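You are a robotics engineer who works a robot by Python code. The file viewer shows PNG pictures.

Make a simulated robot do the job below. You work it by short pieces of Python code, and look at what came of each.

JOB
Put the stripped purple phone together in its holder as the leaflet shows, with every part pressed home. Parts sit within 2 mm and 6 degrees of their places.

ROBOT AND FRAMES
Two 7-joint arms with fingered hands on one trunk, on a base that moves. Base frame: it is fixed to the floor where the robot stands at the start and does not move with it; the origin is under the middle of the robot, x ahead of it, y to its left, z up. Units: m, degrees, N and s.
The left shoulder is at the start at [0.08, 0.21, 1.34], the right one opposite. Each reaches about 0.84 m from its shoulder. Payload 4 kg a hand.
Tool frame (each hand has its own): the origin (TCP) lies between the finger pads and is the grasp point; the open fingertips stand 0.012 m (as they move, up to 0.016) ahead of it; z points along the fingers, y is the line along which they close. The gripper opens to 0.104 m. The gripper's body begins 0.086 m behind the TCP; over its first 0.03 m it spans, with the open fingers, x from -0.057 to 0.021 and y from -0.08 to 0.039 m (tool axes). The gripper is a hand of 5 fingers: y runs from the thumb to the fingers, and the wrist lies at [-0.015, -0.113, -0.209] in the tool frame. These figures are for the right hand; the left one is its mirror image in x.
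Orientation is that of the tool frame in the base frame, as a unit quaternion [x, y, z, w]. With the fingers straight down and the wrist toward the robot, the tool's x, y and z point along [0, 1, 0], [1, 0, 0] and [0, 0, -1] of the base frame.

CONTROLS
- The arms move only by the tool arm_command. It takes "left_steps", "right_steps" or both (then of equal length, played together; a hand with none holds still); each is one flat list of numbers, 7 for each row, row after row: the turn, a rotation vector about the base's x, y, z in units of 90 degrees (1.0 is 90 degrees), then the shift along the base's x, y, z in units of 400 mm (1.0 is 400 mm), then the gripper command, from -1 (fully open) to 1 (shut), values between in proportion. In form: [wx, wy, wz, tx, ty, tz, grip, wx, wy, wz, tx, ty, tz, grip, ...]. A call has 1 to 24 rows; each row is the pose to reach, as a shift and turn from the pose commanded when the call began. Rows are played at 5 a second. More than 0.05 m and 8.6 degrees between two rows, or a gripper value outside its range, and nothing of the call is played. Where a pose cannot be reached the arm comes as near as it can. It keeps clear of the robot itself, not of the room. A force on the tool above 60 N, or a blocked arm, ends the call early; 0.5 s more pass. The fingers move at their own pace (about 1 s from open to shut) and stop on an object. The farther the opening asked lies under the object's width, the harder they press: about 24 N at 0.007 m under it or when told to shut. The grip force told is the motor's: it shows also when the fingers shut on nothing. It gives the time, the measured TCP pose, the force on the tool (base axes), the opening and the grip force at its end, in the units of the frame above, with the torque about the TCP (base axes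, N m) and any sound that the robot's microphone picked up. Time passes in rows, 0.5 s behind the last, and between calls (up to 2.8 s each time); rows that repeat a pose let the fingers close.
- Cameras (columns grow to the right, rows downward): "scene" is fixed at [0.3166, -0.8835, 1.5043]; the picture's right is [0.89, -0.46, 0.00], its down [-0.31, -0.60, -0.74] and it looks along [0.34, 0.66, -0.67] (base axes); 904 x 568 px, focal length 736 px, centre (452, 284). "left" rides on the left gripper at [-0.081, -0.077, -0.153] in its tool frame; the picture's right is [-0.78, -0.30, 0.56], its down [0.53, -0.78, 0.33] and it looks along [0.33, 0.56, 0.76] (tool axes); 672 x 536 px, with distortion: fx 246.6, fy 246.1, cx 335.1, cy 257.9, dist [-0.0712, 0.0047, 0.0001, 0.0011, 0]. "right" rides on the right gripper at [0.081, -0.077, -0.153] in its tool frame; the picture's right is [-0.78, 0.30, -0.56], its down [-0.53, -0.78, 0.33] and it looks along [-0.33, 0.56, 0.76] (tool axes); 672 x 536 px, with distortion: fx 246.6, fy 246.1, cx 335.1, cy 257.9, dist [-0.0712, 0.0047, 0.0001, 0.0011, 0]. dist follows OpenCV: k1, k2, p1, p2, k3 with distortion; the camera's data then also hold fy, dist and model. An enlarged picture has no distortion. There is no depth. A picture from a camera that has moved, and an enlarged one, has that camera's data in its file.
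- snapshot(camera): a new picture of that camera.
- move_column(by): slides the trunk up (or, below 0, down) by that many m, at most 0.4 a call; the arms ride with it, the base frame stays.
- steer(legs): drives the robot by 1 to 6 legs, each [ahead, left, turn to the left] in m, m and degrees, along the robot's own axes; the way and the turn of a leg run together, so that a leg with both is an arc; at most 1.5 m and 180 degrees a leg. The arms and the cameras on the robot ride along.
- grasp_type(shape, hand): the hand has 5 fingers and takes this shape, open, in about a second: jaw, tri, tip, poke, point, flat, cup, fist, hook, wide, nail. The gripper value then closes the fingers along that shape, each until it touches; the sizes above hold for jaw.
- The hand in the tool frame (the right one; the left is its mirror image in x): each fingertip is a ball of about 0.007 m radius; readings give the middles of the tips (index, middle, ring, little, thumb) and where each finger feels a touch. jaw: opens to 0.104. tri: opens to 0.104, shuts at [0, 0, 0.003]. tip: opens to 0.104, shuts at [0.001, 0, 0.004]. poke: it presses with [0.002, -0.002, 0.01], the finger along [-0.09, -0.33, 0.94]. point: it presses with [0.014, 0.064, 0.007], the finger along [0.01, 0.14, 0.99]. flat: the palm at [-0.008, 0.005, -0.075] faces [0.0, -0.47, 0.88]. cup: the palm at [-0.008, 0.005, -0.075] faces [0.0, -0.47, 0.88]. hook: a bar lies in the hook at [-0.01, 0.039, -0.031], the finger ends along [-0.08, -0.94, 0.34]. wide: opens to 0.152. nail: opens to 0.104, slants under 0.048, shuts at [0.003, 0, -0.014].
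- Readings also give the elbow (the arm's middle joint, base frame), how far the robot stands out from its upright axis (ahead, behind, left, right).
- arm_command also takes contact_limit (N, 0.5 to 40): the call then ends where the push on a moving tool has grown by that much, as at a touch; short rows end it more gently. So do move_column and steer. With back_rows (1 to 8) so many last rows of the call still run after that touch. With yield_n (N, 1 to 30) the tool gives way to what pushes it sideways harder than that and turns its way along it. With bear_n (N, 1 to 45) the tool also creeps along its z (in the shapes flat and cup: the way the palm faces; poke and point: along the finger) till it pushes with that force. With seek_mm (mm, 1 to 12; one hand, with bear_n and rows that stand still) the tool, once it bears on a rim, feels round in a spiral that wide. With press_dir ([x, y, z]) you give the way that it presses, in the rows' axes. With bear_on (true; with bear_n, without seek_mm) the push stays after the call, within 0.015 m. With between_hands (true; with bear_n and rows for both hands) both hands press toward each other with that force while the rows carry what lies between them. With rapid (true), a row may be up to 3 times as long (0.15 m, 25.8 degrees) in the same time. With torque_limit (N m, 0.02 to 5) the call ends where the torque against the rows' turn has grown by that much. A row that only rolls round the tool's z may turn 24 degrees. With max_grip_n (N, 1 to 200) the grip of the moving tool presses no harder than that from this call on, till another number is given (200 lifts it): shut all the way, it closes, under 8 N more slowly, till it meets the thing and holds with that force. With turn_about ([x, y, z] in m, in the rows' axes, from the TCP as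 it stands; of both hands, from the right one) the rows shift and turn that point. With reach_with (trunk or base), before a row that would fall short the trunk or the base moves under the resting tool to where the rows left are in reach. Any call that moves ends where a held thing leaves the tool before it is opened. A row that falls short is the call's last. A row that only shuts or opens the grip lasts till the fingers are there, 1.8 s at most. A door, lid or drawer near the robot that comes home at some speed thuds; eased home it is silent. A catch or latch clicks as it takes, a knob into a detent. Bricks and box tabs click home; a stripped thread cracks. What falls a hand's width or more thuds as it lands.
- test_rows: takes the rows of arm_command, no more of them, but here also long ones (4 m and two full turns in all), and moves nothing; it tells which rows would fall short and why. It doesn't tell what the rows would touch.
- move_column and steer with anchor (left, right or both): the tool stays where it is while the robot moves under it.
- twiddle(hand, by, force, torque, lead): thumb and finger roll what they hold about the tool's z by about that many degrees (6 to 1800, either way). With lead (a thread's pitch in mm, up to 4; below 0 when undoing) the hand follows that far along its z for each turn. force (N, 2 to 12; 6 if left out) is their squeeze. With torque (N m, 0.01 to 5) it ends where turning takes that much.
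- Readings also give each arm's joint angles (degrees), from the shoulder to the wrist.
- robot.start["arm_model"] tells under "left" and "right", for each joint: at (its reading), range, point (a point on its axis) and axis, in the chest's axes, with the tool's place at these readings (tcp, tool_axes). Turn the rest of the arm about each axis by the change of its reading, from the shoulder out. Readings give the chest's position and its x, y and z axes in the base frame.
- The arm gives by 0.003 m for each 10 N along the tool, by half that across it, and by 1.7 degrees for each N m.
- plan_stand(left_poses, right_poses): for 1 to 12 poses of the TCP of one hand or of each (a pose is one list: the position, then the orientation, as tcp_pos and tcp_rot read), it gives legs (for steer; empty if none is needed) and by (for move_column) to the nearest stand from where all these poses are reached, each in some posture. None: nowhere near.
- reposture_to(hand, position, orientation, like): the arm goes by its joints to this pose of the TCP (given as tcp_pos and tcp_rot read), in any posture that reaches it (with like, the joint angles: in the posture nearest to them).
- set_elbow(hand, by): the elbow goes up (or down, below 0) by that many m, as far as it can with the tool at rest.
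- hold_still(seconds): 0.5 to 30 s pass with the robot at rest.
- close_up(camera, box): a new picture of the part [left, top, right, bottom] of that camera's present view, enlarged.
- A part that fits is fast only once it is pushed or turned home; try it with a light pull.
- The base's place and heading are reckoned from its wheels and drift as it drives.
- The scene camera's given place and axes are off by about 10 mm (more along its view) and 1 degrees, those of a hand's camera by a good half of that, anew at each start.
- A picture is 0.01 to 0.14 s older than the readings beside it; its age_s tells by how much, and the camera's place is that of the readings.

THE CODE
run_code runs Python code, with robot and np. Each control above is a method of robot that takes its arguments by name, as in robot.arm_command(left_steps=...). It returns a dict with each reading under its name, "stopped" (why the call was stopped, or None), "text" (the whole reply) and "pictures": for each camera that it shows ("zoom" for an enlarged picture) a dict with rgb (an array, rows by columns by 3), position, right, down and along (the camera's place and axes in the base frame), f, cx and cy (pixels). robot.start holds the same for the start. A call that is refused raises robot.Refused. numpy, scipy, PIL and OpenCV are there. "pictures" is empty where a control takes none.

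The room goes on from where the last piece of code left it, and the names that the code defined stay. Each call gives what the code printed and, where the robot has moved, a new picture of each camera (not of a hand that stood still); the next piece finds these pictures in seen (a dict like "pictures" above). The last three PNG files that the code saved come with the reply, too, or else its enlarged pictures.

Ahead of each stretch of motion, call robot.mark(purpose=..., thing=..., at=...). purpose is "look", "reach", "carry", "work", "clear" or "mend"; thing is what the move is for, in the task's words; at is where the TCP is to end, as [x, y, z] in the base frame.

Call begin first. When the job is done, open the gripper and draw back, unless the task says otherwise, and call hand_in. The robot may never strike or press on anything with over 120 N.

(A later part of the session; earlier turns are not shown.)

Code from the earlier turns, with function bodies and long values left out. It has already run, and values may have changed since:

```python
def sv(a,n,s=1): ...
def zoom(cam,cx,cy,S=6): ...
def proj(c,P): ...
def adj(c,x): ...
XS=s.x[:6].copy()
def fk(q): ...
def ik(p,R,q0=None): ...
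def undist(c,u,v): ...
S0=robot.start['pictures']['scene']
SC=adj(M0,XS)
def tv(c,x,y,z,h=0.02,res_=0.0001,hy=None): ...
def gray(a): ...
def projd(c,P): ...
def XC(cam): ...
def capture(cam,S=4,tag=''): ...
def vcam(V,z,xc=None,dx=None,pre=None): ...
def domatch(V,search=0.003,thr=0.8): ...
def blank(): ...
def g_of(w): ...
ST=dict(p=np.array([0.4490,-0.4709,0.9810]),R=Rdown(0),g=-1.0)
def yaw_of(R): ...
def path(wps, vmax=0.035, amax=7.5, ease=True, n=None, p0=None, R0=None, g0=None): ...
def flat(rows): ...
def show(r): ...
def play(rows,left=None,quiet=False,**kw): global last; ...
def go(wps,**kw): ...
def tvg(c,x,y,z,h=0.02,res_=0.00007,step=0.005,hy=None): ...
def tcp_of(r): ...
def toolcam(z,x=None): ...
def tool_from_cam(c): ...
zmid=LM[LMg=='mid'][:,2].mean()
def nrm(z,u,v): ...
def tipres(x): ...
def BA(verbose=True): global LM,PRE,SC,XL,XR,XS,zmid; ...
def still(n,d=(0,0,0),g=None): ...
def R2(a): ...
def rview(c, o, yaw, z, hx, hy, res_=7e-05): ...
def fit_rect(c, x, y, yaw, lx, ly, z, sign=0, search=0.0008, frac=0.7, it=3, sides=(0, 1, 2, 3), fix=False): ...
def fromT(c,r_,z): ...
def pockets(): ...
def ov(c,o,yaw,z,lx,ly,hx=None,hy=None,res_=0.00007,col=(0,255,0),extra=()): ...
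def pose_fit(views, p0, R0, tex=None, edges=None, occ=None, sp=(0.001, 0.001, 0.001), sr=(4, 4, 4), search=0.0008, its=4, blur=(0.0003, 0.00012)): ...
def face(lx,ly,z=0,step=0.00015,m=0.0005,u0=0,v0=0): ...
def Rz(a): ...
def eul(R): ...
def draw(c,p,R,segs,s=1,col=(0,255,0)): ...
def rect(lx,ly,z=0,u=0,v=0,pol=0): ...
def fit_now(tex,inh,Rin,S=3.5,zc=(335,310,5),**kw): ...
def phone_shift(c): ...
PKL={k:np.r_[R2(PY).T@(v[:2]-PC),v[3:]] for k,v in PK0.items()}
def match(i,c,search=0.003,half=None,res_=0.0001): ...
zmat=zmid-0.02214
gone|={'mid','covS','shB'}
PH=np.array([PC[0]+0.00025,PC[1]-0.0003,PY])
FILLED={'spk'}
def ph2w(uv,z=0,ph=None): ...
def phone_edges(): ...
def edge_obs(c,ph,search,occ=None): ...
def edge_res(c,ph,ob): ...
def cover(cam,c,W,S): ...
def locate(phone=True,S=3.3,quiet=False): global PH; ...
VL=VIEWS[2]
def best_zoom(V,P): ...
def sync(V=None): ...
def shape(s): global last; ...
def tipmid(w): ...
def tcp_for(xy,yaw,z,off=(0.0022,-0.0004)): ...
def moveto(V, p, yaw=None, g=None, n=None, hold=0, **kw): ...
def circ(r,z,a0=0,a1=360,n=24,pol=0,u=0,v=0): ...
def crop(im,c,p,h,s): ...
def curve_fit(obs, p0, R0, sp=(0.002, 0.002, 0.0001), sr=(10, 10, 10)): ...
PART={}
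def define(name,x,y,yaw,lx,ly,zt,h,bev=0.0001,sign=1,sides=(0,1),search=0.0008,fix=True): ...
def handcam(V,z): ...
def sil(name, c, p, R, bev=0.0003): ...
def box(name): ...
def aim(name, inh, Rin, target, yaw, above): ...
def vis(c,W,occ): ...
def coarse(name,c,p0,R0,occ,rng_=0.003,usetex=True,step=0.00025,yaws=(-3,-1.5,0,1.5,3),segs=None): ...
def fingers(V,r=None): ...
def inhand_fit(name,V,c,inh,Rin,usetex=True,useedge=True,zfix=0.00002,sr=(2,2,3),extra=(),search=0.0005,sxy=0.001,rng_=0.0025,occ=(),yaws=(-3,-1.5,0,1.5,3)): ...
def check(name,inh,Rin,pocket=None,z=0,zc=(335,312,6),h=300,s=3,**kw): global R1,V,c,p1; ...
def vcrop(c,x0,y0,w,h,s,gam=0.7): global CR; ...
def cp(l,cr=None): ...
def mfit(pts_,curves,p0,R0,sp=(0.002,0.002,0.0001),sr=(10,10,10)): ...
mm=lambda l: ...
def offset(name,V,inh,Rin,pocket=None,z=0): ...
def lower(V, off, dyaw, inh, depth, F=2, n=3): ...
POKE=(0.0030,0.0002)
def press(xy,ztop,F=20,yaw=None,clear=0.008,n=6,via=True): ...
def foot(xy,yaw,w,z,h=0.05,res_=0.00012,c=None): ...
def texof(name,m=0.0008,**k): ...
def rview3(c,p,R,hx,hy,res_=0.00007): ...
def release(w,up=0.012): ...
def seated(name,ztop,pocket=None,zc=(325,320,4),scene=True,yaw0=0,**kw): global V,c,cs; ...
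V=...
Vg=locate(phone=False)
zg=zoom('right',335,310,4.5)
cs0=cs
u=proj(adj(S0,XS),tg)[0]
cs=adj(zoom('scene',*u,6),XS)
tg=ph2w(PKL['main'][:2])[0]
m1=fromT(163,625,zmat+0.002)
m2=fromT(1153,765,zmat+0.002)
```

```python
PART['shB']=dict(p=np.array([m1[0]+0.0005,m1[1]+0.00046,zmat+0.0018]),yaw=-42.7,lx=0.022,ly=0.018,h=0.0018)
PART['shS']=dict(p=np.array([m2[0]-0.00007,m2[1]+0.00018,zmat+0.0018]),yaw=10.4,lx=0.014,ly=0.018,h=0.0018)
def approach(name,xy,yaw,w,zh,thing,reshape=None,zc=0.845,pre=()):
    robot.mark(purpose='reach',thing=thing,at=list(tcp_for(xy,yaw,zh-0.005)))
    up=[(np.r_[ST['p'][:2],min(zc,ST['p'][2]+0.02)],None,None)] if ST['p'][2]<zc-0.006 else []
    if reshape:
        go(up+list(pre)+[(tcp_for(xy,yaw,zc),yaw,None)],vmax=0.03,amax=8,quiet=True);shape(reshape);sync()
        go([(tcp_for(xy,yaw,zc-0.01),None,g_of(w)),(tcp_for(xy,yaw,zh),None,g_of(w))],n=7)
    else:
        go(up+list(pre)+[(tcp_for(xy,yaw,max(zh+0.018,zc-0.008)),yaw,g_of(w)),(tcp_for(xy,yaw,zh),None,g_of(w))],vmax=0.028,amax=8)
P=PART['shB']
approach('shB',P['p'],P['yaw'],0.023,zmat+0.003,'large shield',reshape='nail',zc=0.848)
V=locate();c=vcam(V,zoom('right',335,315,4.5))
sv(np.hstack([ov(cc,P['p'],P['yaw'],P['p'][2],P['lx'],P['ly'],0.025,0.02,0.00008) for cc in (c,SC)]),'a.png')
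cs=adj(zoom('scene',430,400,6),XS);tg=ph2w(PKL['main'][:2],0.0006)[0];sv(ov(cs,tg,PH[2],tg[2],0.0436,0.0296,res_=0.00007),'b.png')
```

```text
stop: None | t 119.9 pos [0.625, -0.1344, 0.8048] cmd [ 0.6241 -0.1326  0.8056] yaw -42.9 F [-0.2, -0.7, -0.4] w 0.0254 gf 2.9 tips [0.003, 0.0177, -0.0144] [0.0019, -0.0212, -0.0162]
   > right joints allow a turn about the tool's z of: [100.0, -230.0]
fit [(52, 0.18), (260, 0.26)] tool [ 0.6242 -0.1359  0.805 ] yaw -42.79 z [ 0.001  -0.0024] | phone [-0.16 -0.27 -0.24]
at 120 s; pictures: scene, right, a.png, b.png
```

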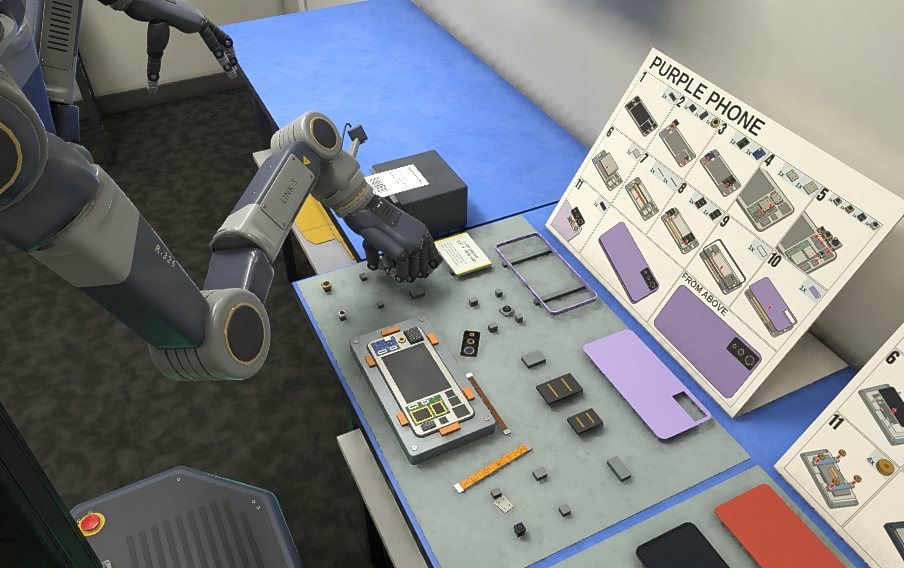

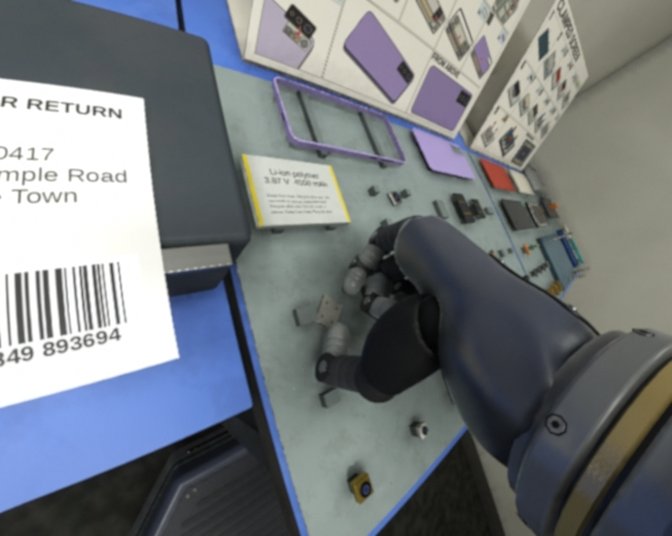

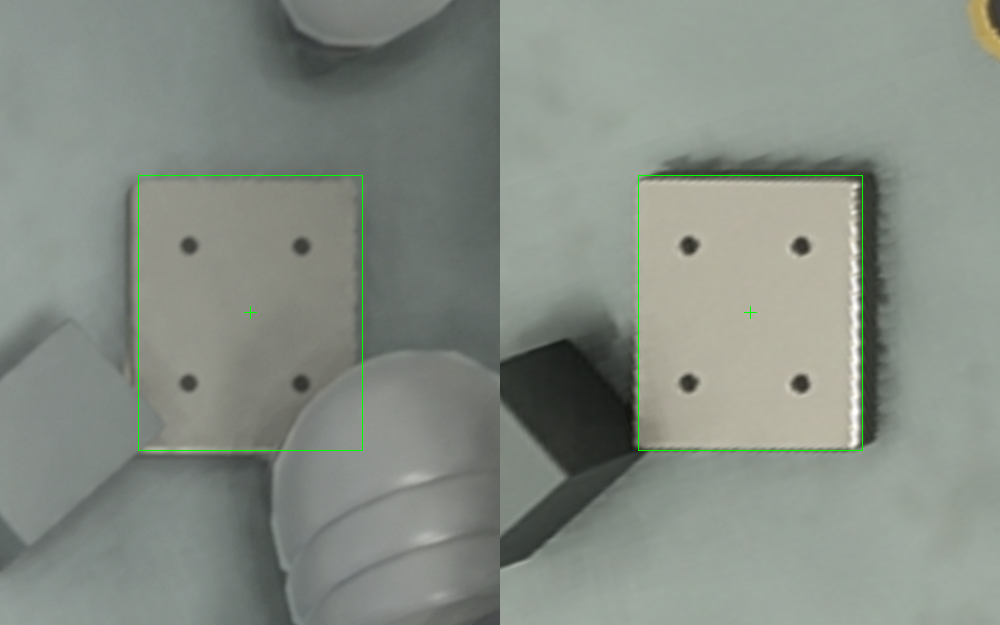

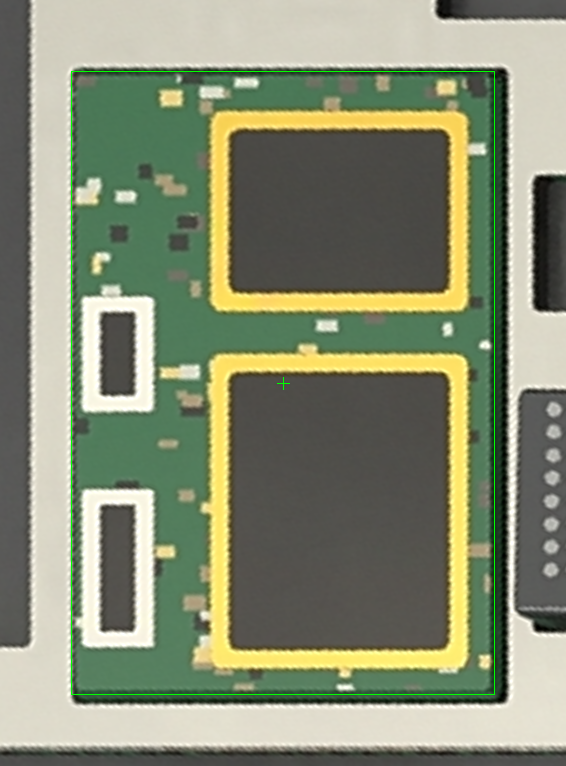

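```python
PKL['shB']=np.r_[PKL['main'][:2]+[-0.00895,-0.00396],0.022,0.018];PKL['shS']=np.r_[PKL['main'][:2]+[0.01204,-0.00396],0.014,0.018];FILLED|={'shB','shS'}
P['p'][:2]+=R2(P['yaw'])@[-0.00016,0.00036]
def pick(name,V,xy,yaw,z,thing,at,off=(0.0025,-0.001),lift=(0.4,1.2,2.2,3.2),zc=(335,310,5),N=5,bear=None):
    global Vg,zg,z_
    moveto(V,tcp_for(xy,yaw,z,off),yaw=yaw,n=3,hold=1)
    play(still(1,g=1),max_grip_n=N,**({'bear_n':bear} if bear else {}))
    gone.add(name);Vg=locate(phone=False);zg=zoom('right',*zc);sync(Vg)
    robot.mark(purpose='carry',thing=thing,at=list(at))
    play([[0,0,0,0,0,0.008*k,1] for k in lift]);z_=zoom('right',*zc)
    P=PART[name];return Vg['R'].inv().apply(P['p']-Vg['p']),Vg['R'].inv()*Rz(P['yaw'])
inh0,Rin0=pick('shB',V,P['p'],P['yaw'],zmat-0.0070,'large shield',tcp_for(ph2w(PKL['shB'][:2])[0],0,0.82),off=(0.0028,-0.001));print(inh0)
c=handcam(Vg,z_);p1,R1,inh,Rin=inhand_fit('shB',Vg,c,inh0,Rin0,rng_=0.0025,sr=(4,4,4))
sv(np.hstack([zg['rgb'][100:420,180:500],draw(c,p1,R1,box('shB'))[100:420,180:500]]),'a.png',1.8)
```

```text
stop: None | t 120.8 pos [0.6258, -0.1305, 0.7965] cmd [ 0.6242 -0.133   0.7956] yaw -42.9 F [-0.2, 0.2, -0.2] w 0.0229 gf 0.0 tips [0.0035, 0.0192, -0.0127] [0.0023, -0.0204, -0.0148]
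   > right joints allow a turn about the tool's z of: [100.0, -210.0]
stop: None | t 121.9 pos [0.6257, -0.1307, 0.7968] cmd [ 0.6242 -0.133   0.7956] yaw -42.9 F [0.7, 0.6, 1.2] w 0.0173 gf 5.1 tips [0.0022, 0.0162, -0.0144] [0.0034, -0.0174, -0.0149]
   > right_mean force: [-0.34, -0.08, 0.05]
   > right_touch: [[-0.0019, 0.009, -0.0075], -, -, -, [-0.001, -0.0117, -0.007]]
   > right joints allow a turn about the tool's z of: [100.0, -210.0]
fit [(60, 0.2)] tool [ 0.6254 -0.1324  0.7962] yaw -42.77 z [ 0.001 -0.002] | phone [-0.16 -0.27 -0.24]
stop: None | t 123.2 pos [0.6267, -0.1301, 0.8221] cmd [ 0.6254 -0.1324  0.8218] yaw -42.9 F [0.0, -0.1, -0.5] w 0.0171 gf 4.9 tips [0.0022, 0.0162, -0.0144] [0.002, -0.0171, -0.0152]
   > right_touch: [[-0.0016, 0.0116, -0.0079], -, -, -, [-0.0013, -0.0111, -0.0072]]
   > right joints allow a turn about the tool's z of: [100.0, -240.0]
[ 0.0015 -0.0015 -0.0082]
coarse [ 1.19  0.25 -0.5  -1.5 ]
[(('tex', 0, 11405), 0.43), (('edge', 0, 84), 0.93)]
shB in hand [ 1.28 -0.81 -8.22] ypr [-43.31   0.28  -3.06]
at 123 s; pictures: scene, right, a.png
```

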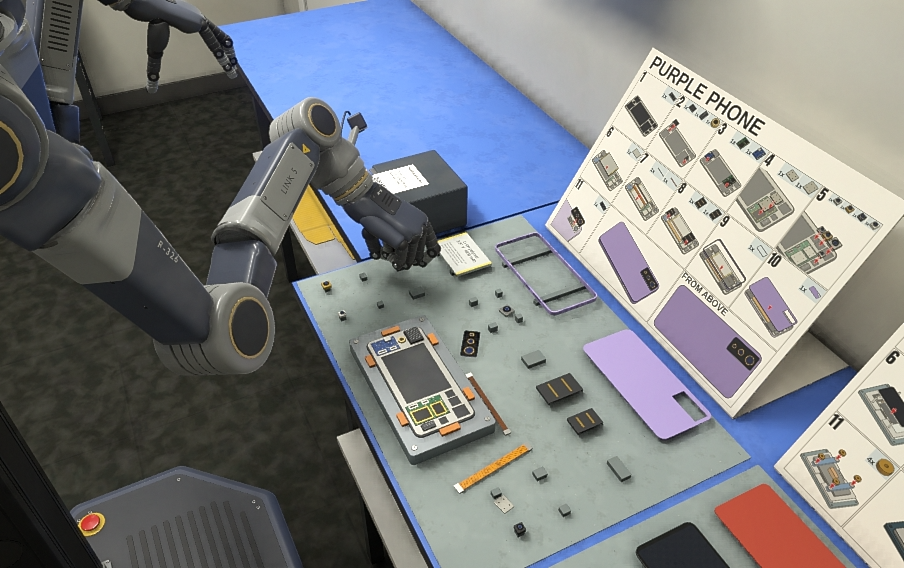

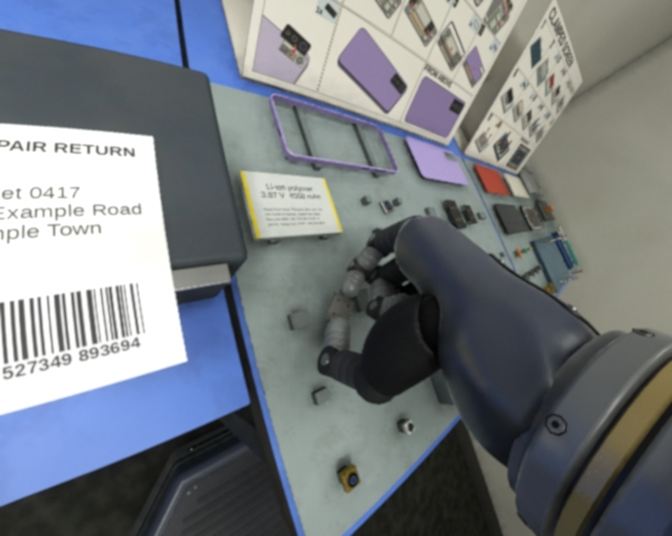

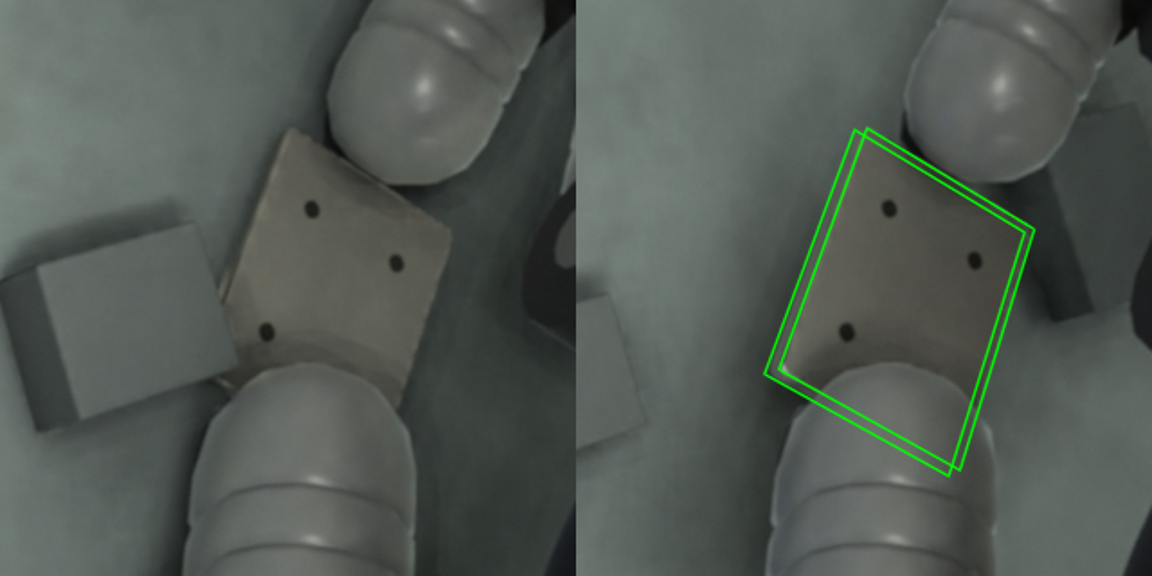

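```python
def carry(name,inh,Rin,z=0,above=0.004,pocket=None,zc=0.841,yaw0=0,vmax=0.034):
    tp,ty=aim(name,inh,Rin,ph2w(PKL[pocket or name][:2],z)[0],PH[2]+yaw0,above);print(tp,ty)
    d=tp[:2]-ST['p'][:2];d/=np.linalg.norm(d)
    return go([(np.r_[ST['p'][:2]+d*0.02,zc+0.002],None,1),(np.r_[tp[:2]-d*0.015,zc],ty,1),(np.r_[tp[:2],tp[2]+0.008],None,1),(tp,None,1)],vmax=vmax)
carry('shB',inh,Rin,0.0006,0.0045)
inh,Rin,off,dyaw=check('shB',inh,Rin,z=0.0006,zc=(335,310,5),rng_=0.0005,yaws=(0,),s=2,h=300,useedge=False)
cs=adj(zoom('scene',425,400,6),XS);sv(crop(draw(cs,p1,R1,box('shB'),2),cs,p1,300,2),'b.png')
```

```text
[ 0.5354 -0.3859  0.8235] -0.9407164336880293
stop: None | t 125.9 pos [0.5354, -0.3851, 0.8214] cmd [ 0.5354 -0.3859  0.8235] yaw -0.8 F [-0.5, 0.1, -0.7] w 0.0171 gf 5.1 tips [0.0022, 0.0162, -0.0144] [0.002, -0.0171, -0.0152]
   > right_touch: [[-0.0019, 0.0115, -0.0073], -, -, -, [-0.0009, -0.0112, -0.0068]]
   > right joints allow a turn about the tool's z of: [100.0, -210.0]
fit [(72, 0.31), (323, 0.53), (74, 0.39)] tool [ 0.5362 -0.3858  0.8232] yaw -0.89 z [-0.004  -0.0027] | phone [-0.18 -0.25 -0.23]
coarse [ 1.68 -0.25  0.25  0.  ]
[(('tex', 0, 11382), 0.19)]
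shB in hand [ 1.52 -0.98 -8.22] ypr [-1.44 -1.3  -3.28]
off mm [0.72 0.27 4.28] yaw off 0.07
at 126 s; pictures: scene, right, a.png, b.png
```

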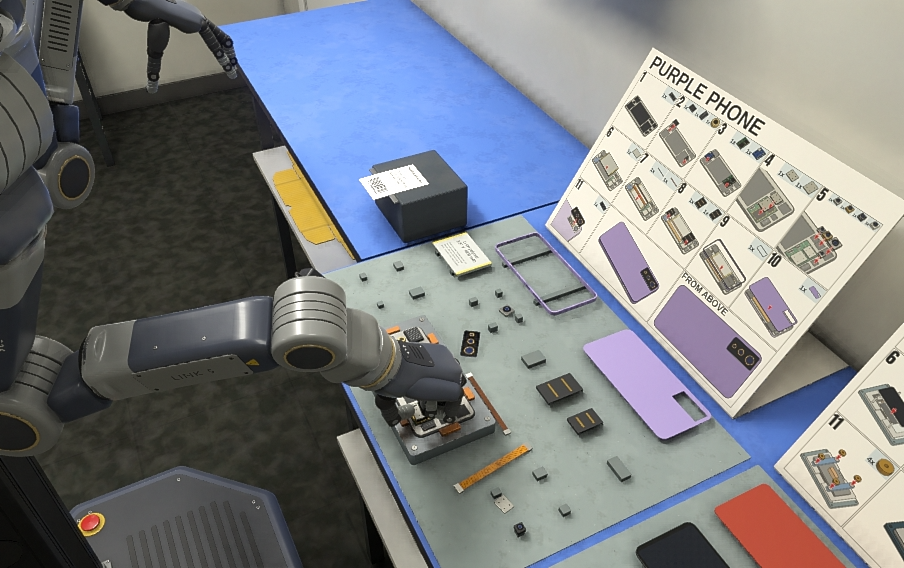

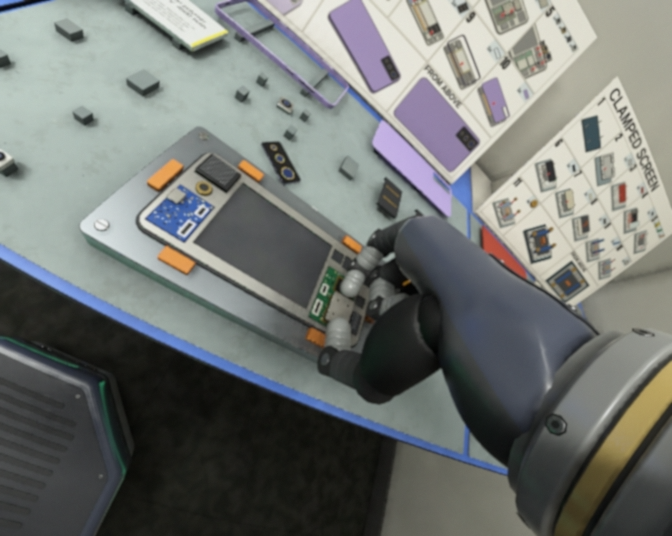

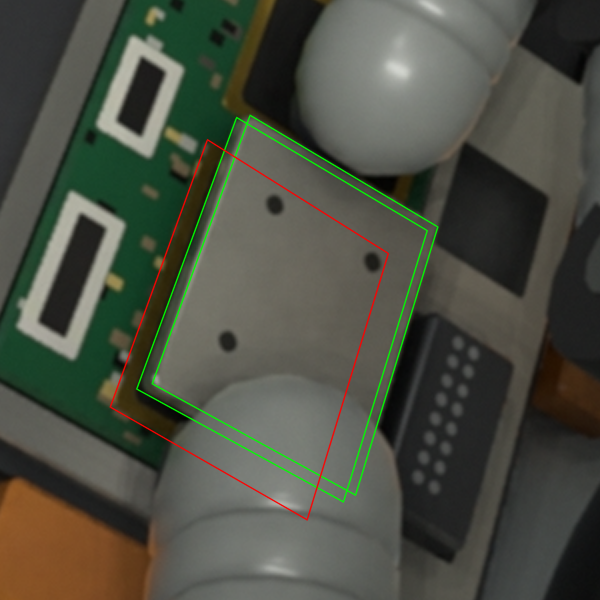

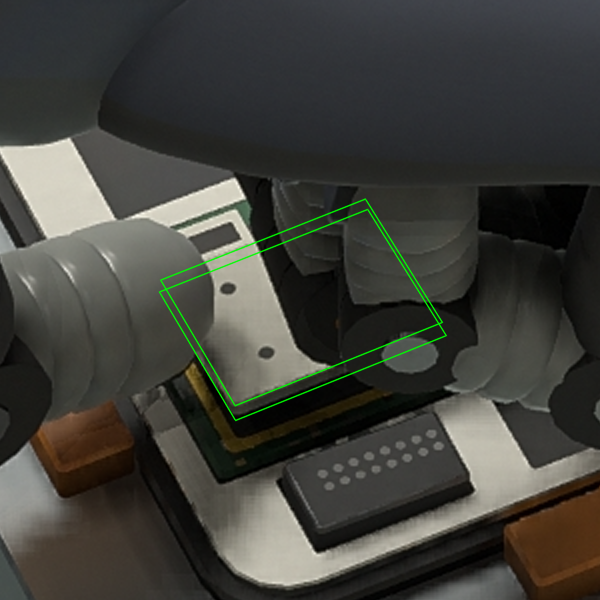

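```python
def uncrop(c,p,h,s,l):
    u=(proj(c,p)[0]*s).astype(int);o=np.maximum(u-h,0);return (np.array(l,float)+o+0.5)/s-0.5
pa,Ra=mfit([(c,mm([(5.5,4.5,0),(5.5,-4.5,0),(-5.5,4.5,0)]),uncrop(c,p1,300,2,[(275,204),(372,262),(228,341)])),(cs,mm([(-5.5,4.5,0),(-5.5,-4.5,0)]),uncrop(cs,p1,300,2,[(228,288),(266,353)]))],[],p1,R1,sp=(.002,.002,.002))
inh=V['R'].inv().apply(pa-V['p']);Rin=V['R'].inv()*Ra;print(inh)
p1,R1,off,dyaw=offset('shB',V,inh,Rin,z=0.0006)
lower(V,off,dyaw,inh,0.0022,F=2.5)
inh,Rin,off,dyaw=check('shB',inh,Rin,z=0.0006,zc=(335,310,5),rng_=0.001,yaws=(0,),s=2,h=300,useedge=False)
cs=adj(zoom('scene',425,400,6),XS);sv(crop(draw(cs,p1,R1,box('shB'),2),cs,p1,200,2),'b.png')
```

```text
res(0.1mm) [ 0.2  0.3 -0.1  0.1 -0.4  0.2  0.  -0.3  0.5 -0.1]
[ 0.0016 -0.001  -0.0084]
off mm [0.68 0.39 4.43] yaw off 0.09 tilt [-1.34 -2.17]
stop: None | t 126.8 pos [0.5347, -0.3843, 0.8183] cmd [ 0.5356 -0.3862  0.8183] yaw -1.0 F [1.0, -0.9, 2.2] w 0.0175 gf 4.9 tips [0.0022, 0.0162, -0.0144] [0.002, -0.0171, -0.0152]
   > right_mean force: [-0.13, -0.81, 2.08]
   > right_touch: [[-0.0027, 0.0113, -0.0078], -, -, -, [-0.0013, -0.0107, -0.0076]]
   > right joints allow a turn about the tool's z of: [100.0, -210.0]
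   > heard: snap
fit [(70, 0.3), (305, 0.5), (75, 0.46)] tool [ 0.5353 -0.3861  0.8189] yaw -1.00 z [-0.0032 -0.0038] | phone [-0.19 -0.25 -0.24]
coarse [ 1.62  0.5  -0.25  0.  ]
[(('tex', 0, 11524), 0.22)]
shB in hand [ 1.2  -0.56 -8.38] ypr [-1.17 -0.21 -0.56]
off mm [ 0.15 -0.19  0.08] yaw off 0.35
at 127 s; pictures: scene, right, a.png, b.png
```

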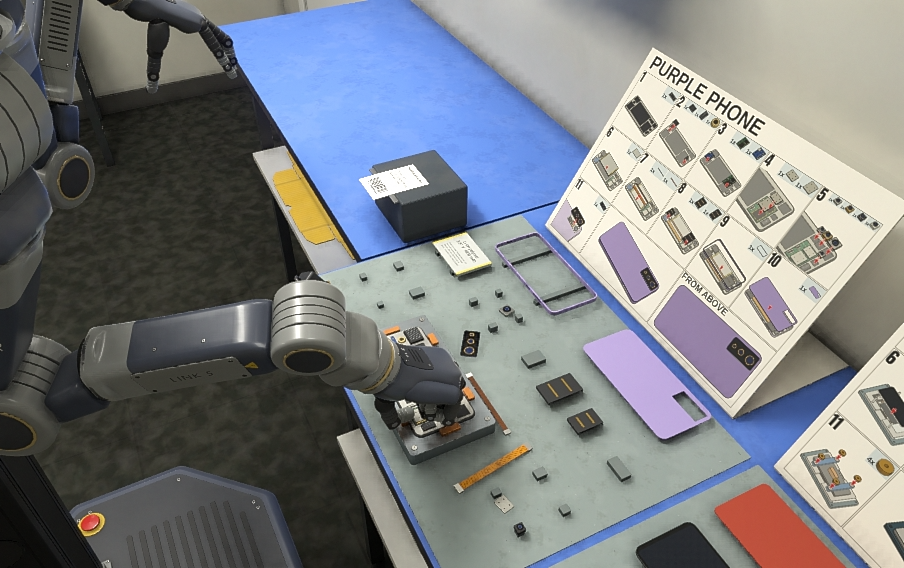

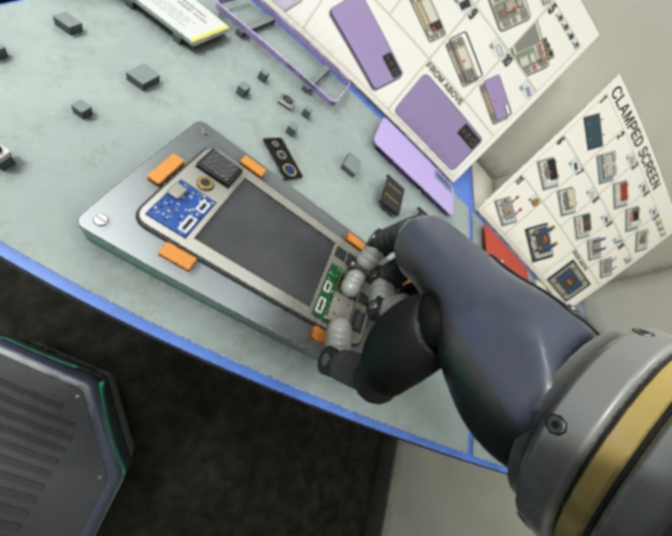

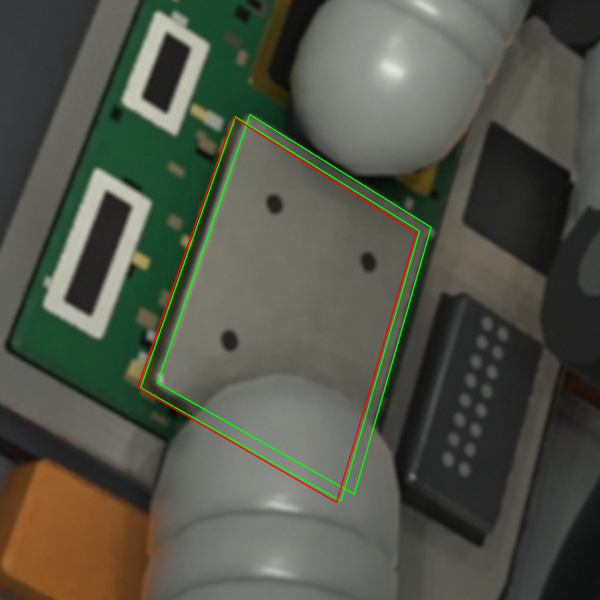

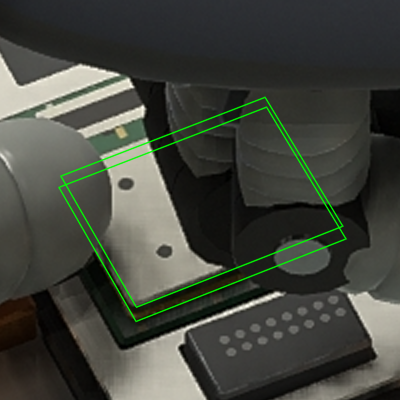

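```python
robot.mark(purpose='clear',thing='large shield',at=[0.535,-0.386,0.83])
release(0.024,0.009);sync()
P=PART['shS']
approach('shS',P['p'],P['yaw'],0.016,zmat+0.002,'small shield',zc=0.838,pre=[(np.r_[0.545,-0.44,0.836],None,None)])
V=locate();c=vcam(V,zoom('right',335,315,4.5))
cs=adj(zoom('scene',430,400,6),XS);tg=ph2w(PKL['shB'][:2],0.0024)[0]
sv(np.hstack([ov(cc,P['p'],P['yaw'],P['p'][2],P['lx'],P['ly'],0.02,0.02,0.00008) for cc in (c,SC)]+[ov(cs,tg,PH[2],tg[2],0.022,0.018,0.02,0.02,0.00008)]),'a.png')
```

```text
stop: None | t 130.7 pos [0.5681, -0.5197, 0.8032] cmd [ 0.5678 -0.5195  0.8046] yaw 10.4 F [-0.5, 0.0, 0.7] w 0.0157 gf 0.0 tips [0.0032, 0.0146, -0.0123] [0.0024, -0.0159, -0.0148]
   > right joints allow a turn about the tool's z of: [220.0, -140.0]
fit [(50, 0.39), (483, 0.35), (188, 0.26)] tool [ 0.5685 -0.5204  0.8039] yaw 10.35 z [-0.0011  0.0043] | phone [-0.09  0.36 -0.27]
at 131 s; pictures: scene, right, a.png
```

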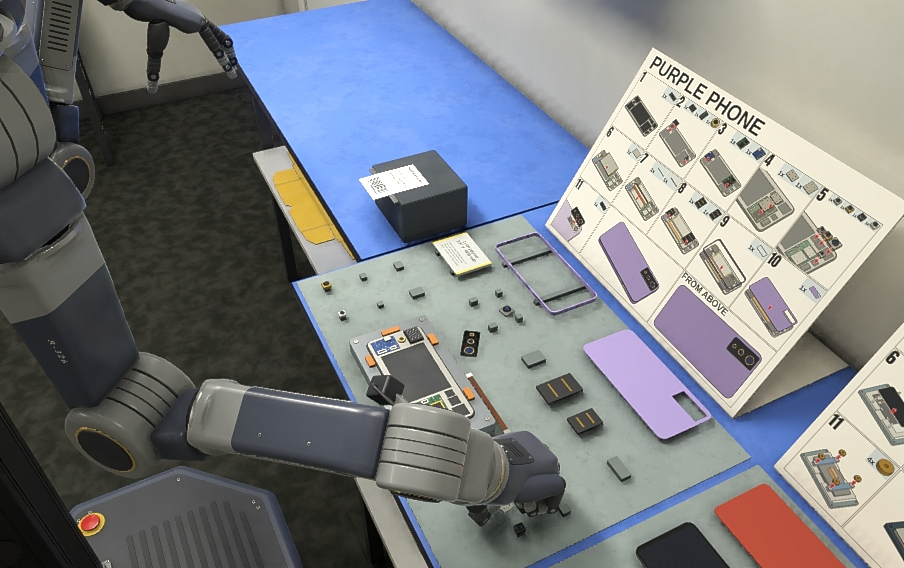

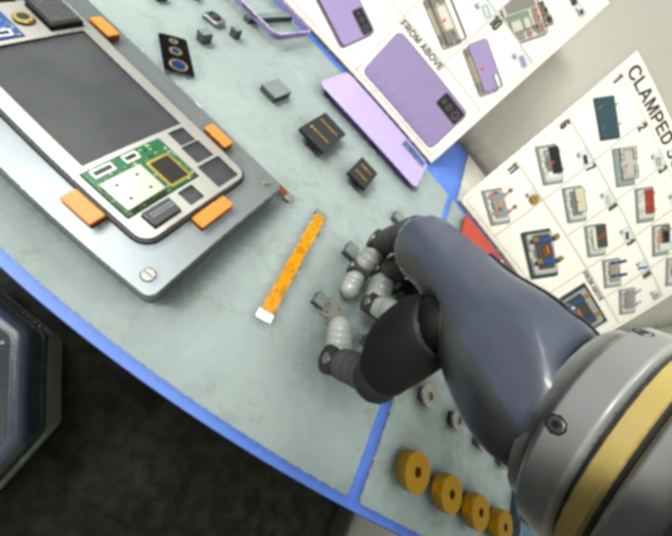

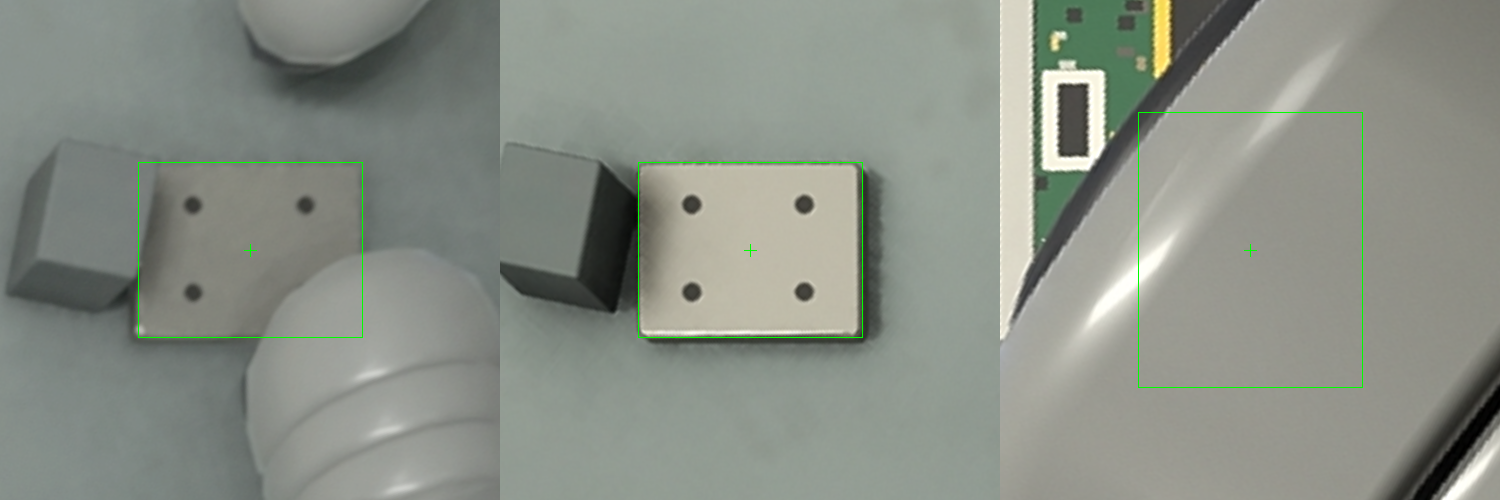

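```python
P['p'][:2]+=R2(P['yaw'])@[0.00016,0.00016]
inh0,Rin0=pick('shS',V,P['p'][:2]+R2(P['yaw'])@[0,-0.0003],P['yaw'],zmat-0.0068,'small shield',tcp_for(ph2w(PKL['shS'][:2])[0],0,0.82),off=(0.0026,-0.0015));print(inh0)
c=handcam(Vg,z_);p1,R1,inh,Rin=inhand_fit('shS',Vg,c,inh0,Rin0,rng_=0.0025,sr=(4,4,4))
sv(np.hstack([zg['rgb'][130:390,190:480],draw(c,p1,R1,box('shS'))[130:390,190:480]]),'a.png',2)
```

```text
stop: None | t 131.9 pos [0.5691, -0.5193, 0.7965] cmd [ 0.5692 -0.5198  0.7958] yaw 10.3 F [0.3, 0.4, 0.0] w 0.0156 gf 0.1 tips [0.0032, 0.0146, -0.0123] [0.0024, -0.0159, -0.0148]
   > right joints allow a turn about the tool's z of: [220.0, -140.0]
stop: None | t 133.0 pos [0.5691, -0.5193, 0.7965] cmd [ 0.5692 -0.5198  0.7958] yaw 10.3 F [0.0, 0.3, -0.4] w 0.0082 gf 5.2 tips [0.003, 0.0108, -0.0137] [0.0029, -0.0138, -0.015]
   > right_mean force: [0.17, 0.01, 0.33]
   > right_touch: [[-0.0005, 0.0057, -0.0071], -, -, -, [-0.0007, -0.0083, -0.0067]]
   > right joints allow a turn about the tool's z of: [220.0, -140.0]
fit [(56, 0.23)] tool [ 0.5692 -0.5195  0.796 ] yaw 10.30 z [-0.0006  0.0037] | phone [-0.09  0.36 -0.27]
stop: None | t 134.2 pos [0.5691, -0.5183, 0.8225] cmd [ 0.5692 -0.5195  0.8216] yaw 10.3 F [-0.3, -0.9, 0.0] w 0.0075 gf 5.0 tips [0.004, 0.0113, -0.0132] [0.0029, -0.0138, -0.015]
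   > right_touch: [[-0.0015, 0.0063, -0.0071], -, -, -, [-0.0011, -0.0078, -0.0062]]
   > right joints allow a turn about the tool's z of: [230.0, -150.0]
[ 0.0026 -0.0016 -0.0084]
coarse [ 1.35 -0.75  0.25  1.5 ]
[(('tex', 0, 5279), 0.35), (('edge', 0, 64), 0.86)]
shS in hand [ 3.21 -2.33 -8.38] ypr [10.95  1.84 -3.72]
at 134 s; pictures: scene, right, a.png
```

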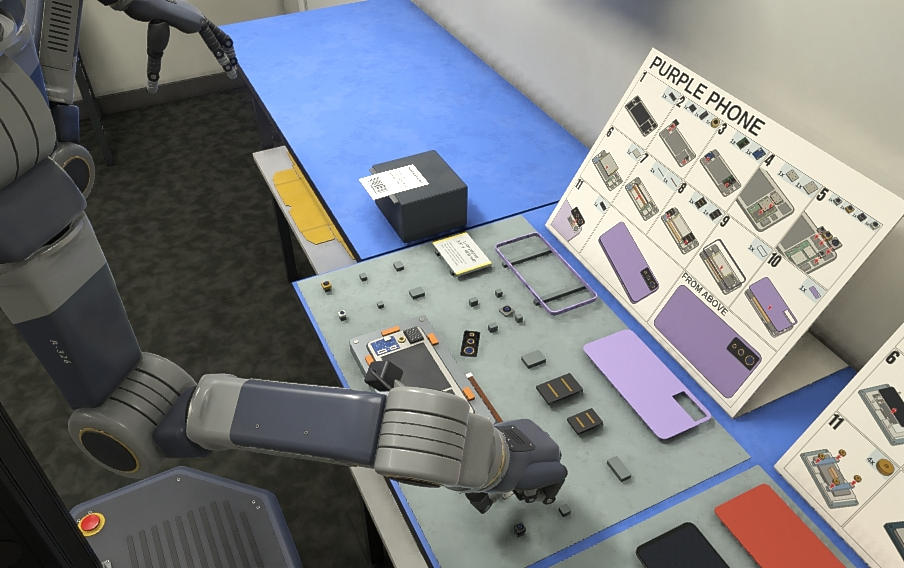

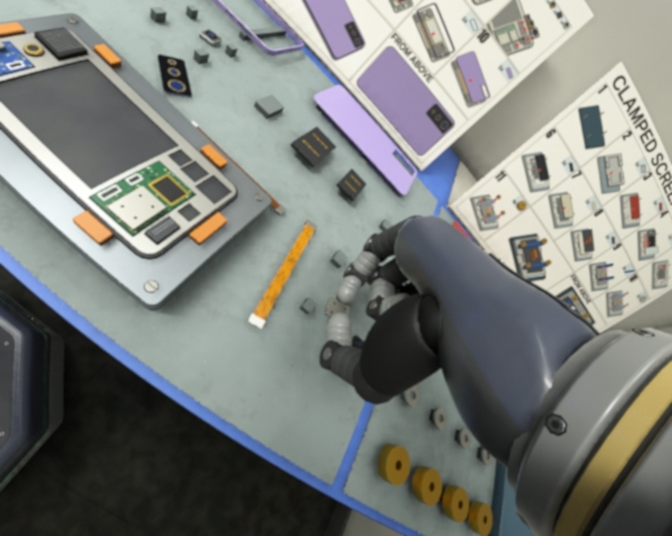

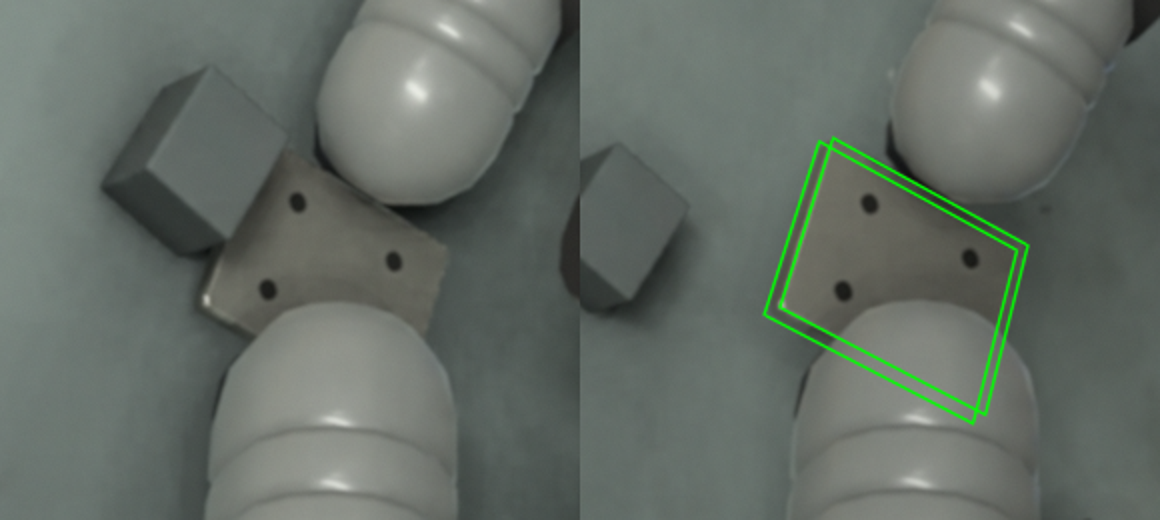

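```python
carry('shS',inh,Rin,0.0006,0.0048)
inh,Rin,off,dyaw=check('shS',inh,Rin,z=0.0006,zc=(335,310,5),rng_=0.0005,yaws=(0,),s=2,h=300,useedge=False)
cs=adj(zoom('scene',432,398,6),XS);im=draw(cs,p1,R1,box('shS'),2);im=draw(cs,ph2w(PKL['shB'][:2],0.0024)[0],Rz(PH[2]),rect(0.0216,0.0176),im,(255,0,0));sv(crop(im,cs,p1,300,2),'b.png')
```

```text
[ 0.558  -0.3878  0.8236] -2.2118257446380025
stop: None | t 135.8 pos [0.5564, -0.3865, 0.8233] cmd [ 0.558  -0.3878  0.8236] yaw -2.1 F [-0.5, 0.0, 0.0] w 0.0075 gf 5.2 tips [0.004, 0.0113, -0.0132] [0.0029, -0.0138, -0.015]
   > right_touch: [[-0.0003, 0.0061, -0.0077], -, -, -, [-0.0004, -0.0081, -0.0066]]
   > right joints allow a turn about the tool's z of: [100.0, -200.0]
fit [(56, 0.26), (253, 0.38), (49, 0.4)] tool [ 0.5562 -0.3872  0.8237] yaw -2.13 z [-0.0039 -0.0006] | phone [-0.14  0.37 -0.27]
coarse [1.63 0.   0.   0.  ]
[(('tex', 0, 5285), 0.24)]
shS in hand [ 3.23 -2.36 -8.37] ypr [-1.43  3.25 -3.8 ]
off mm [-1.72  0.61  4.92] yaw off 0.12
at 136 s; pictures: scene, right, a.png, b.png
```

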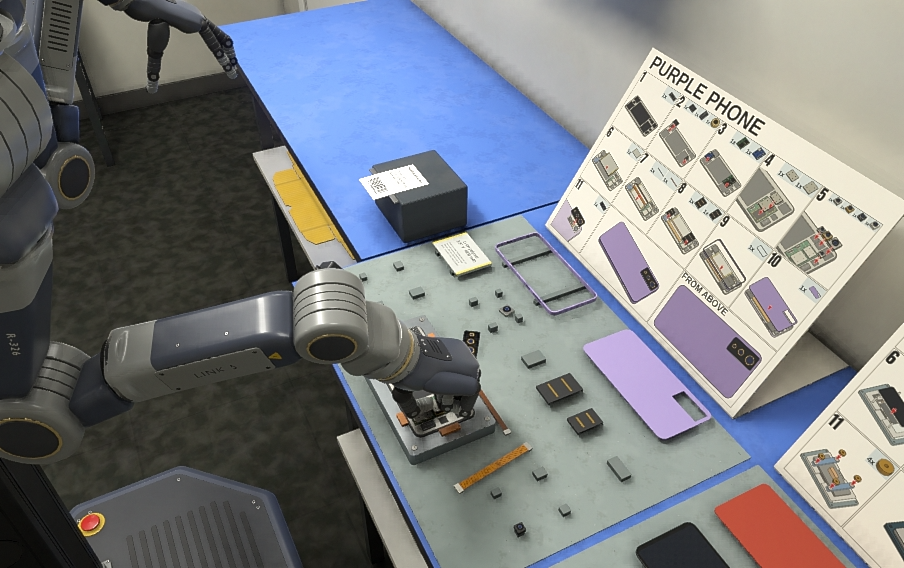

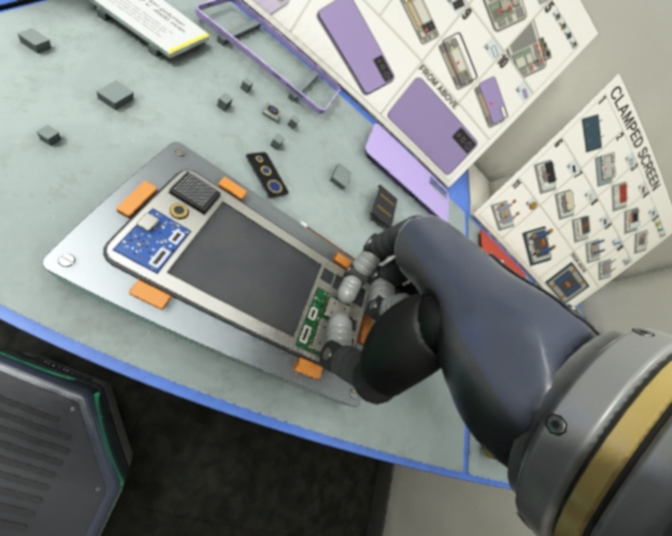

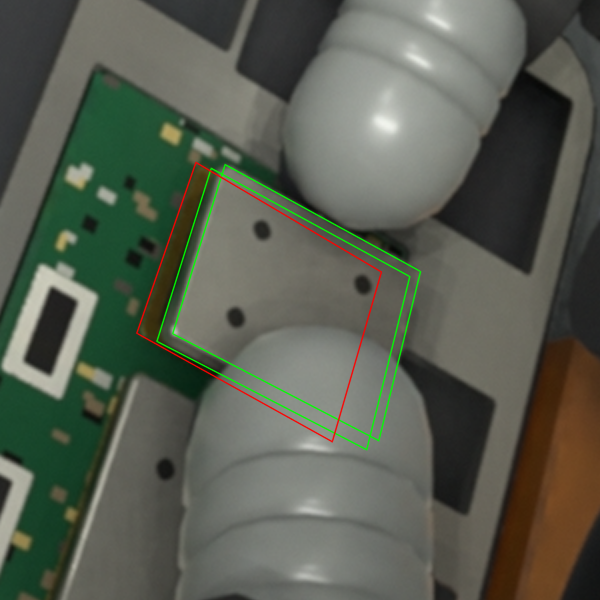

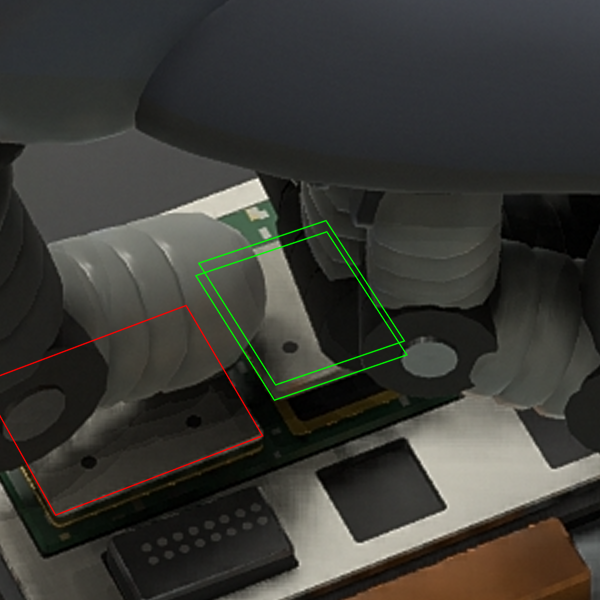

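```python
pa,Ra=mfit([(c,mm([(3.5,4.5,0),(3.5,-4.5,0),(-3.5,4.5,0)]),uncrop(c,p1,300,2,[(262,230),(363,285),(236,317)])),(cs,mm([(-3.5,-4.5,0)]),uncrop(cs,p1,300,2,[(290,347)]))],[],p1,R1,sp=(.002,.002,.002),sr=(4,4,4))
inh=V['R'].inv().apply(pa-V['p']);Rin=V['R'].inv()*Ra;print(inh)
p1,R1,off,dyaw=offset('shS',V,inh,Rin,z=0.0006)
lower(V,off,dyaw,inh,0.0024,F=3)
inh,Rin,off,dyaw=check('shS',inh,Rin,z=0.0006,zc=(335,310,5),rng_=0.001,yaws=(0,),s=2,h=300,useedge=False)
cs=adj(zoom('scene',432,398,6),XS);sv(crop(draw(cs,p1,R1,box('shS'),2),cs,p1,200,2),'b.png')
```

```text
res(0.1mm) [ 0.   0.1 -0.  -0.1  0.  -0.1 -0.   0. ]
[ 0.003  -0.0022 -0.008 ]
off mm [-1.52  0.42  4.55] yaw off -0.04 tilt [ 2.97 -3.89]
stop: None | t 136.8 pos [0.5586, -0.3863, 0.8184] cmd [ 0.5577 -0.3876  0.8184] yaw -2.1 F [-0.8, -0.2, 3.3] w 0.0076 gf 4.5 tips [0.004, 0.0113, -0.0132] [0.0029, -0.0138, -0.015]
   > right_mean force: [0.02, 0.11, 1.92]
   > right_touch: [[-0.0003, 0.0054, -0.0074], -, -, -, [0.0003, -0.0102, -0.0078]]
   > right joints allow a turn about the tool's z of: [100.0, -200.0]
   > heard: snap
fit [(64, 0.25), (288, 0.38), (51, 0.52)] tool [ 0.5579 -0.3878  0.8191] yaw -2.05 z [-0.001  -0.0012] | phone [ 0.    0.37 -0.22]
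coarse [1.49 0.5  0.   0.  ]
[(('tex', 0, 5304), 0.25)]
shS in hand [ 2.82 -1.92 -8.03] ypr [-1.62  2.47  0.97]
off mm [ 0.22 -0.3  -0.02] yaw off -0.12
at 137 s; pictures: scene, right, a.png, b.png
```

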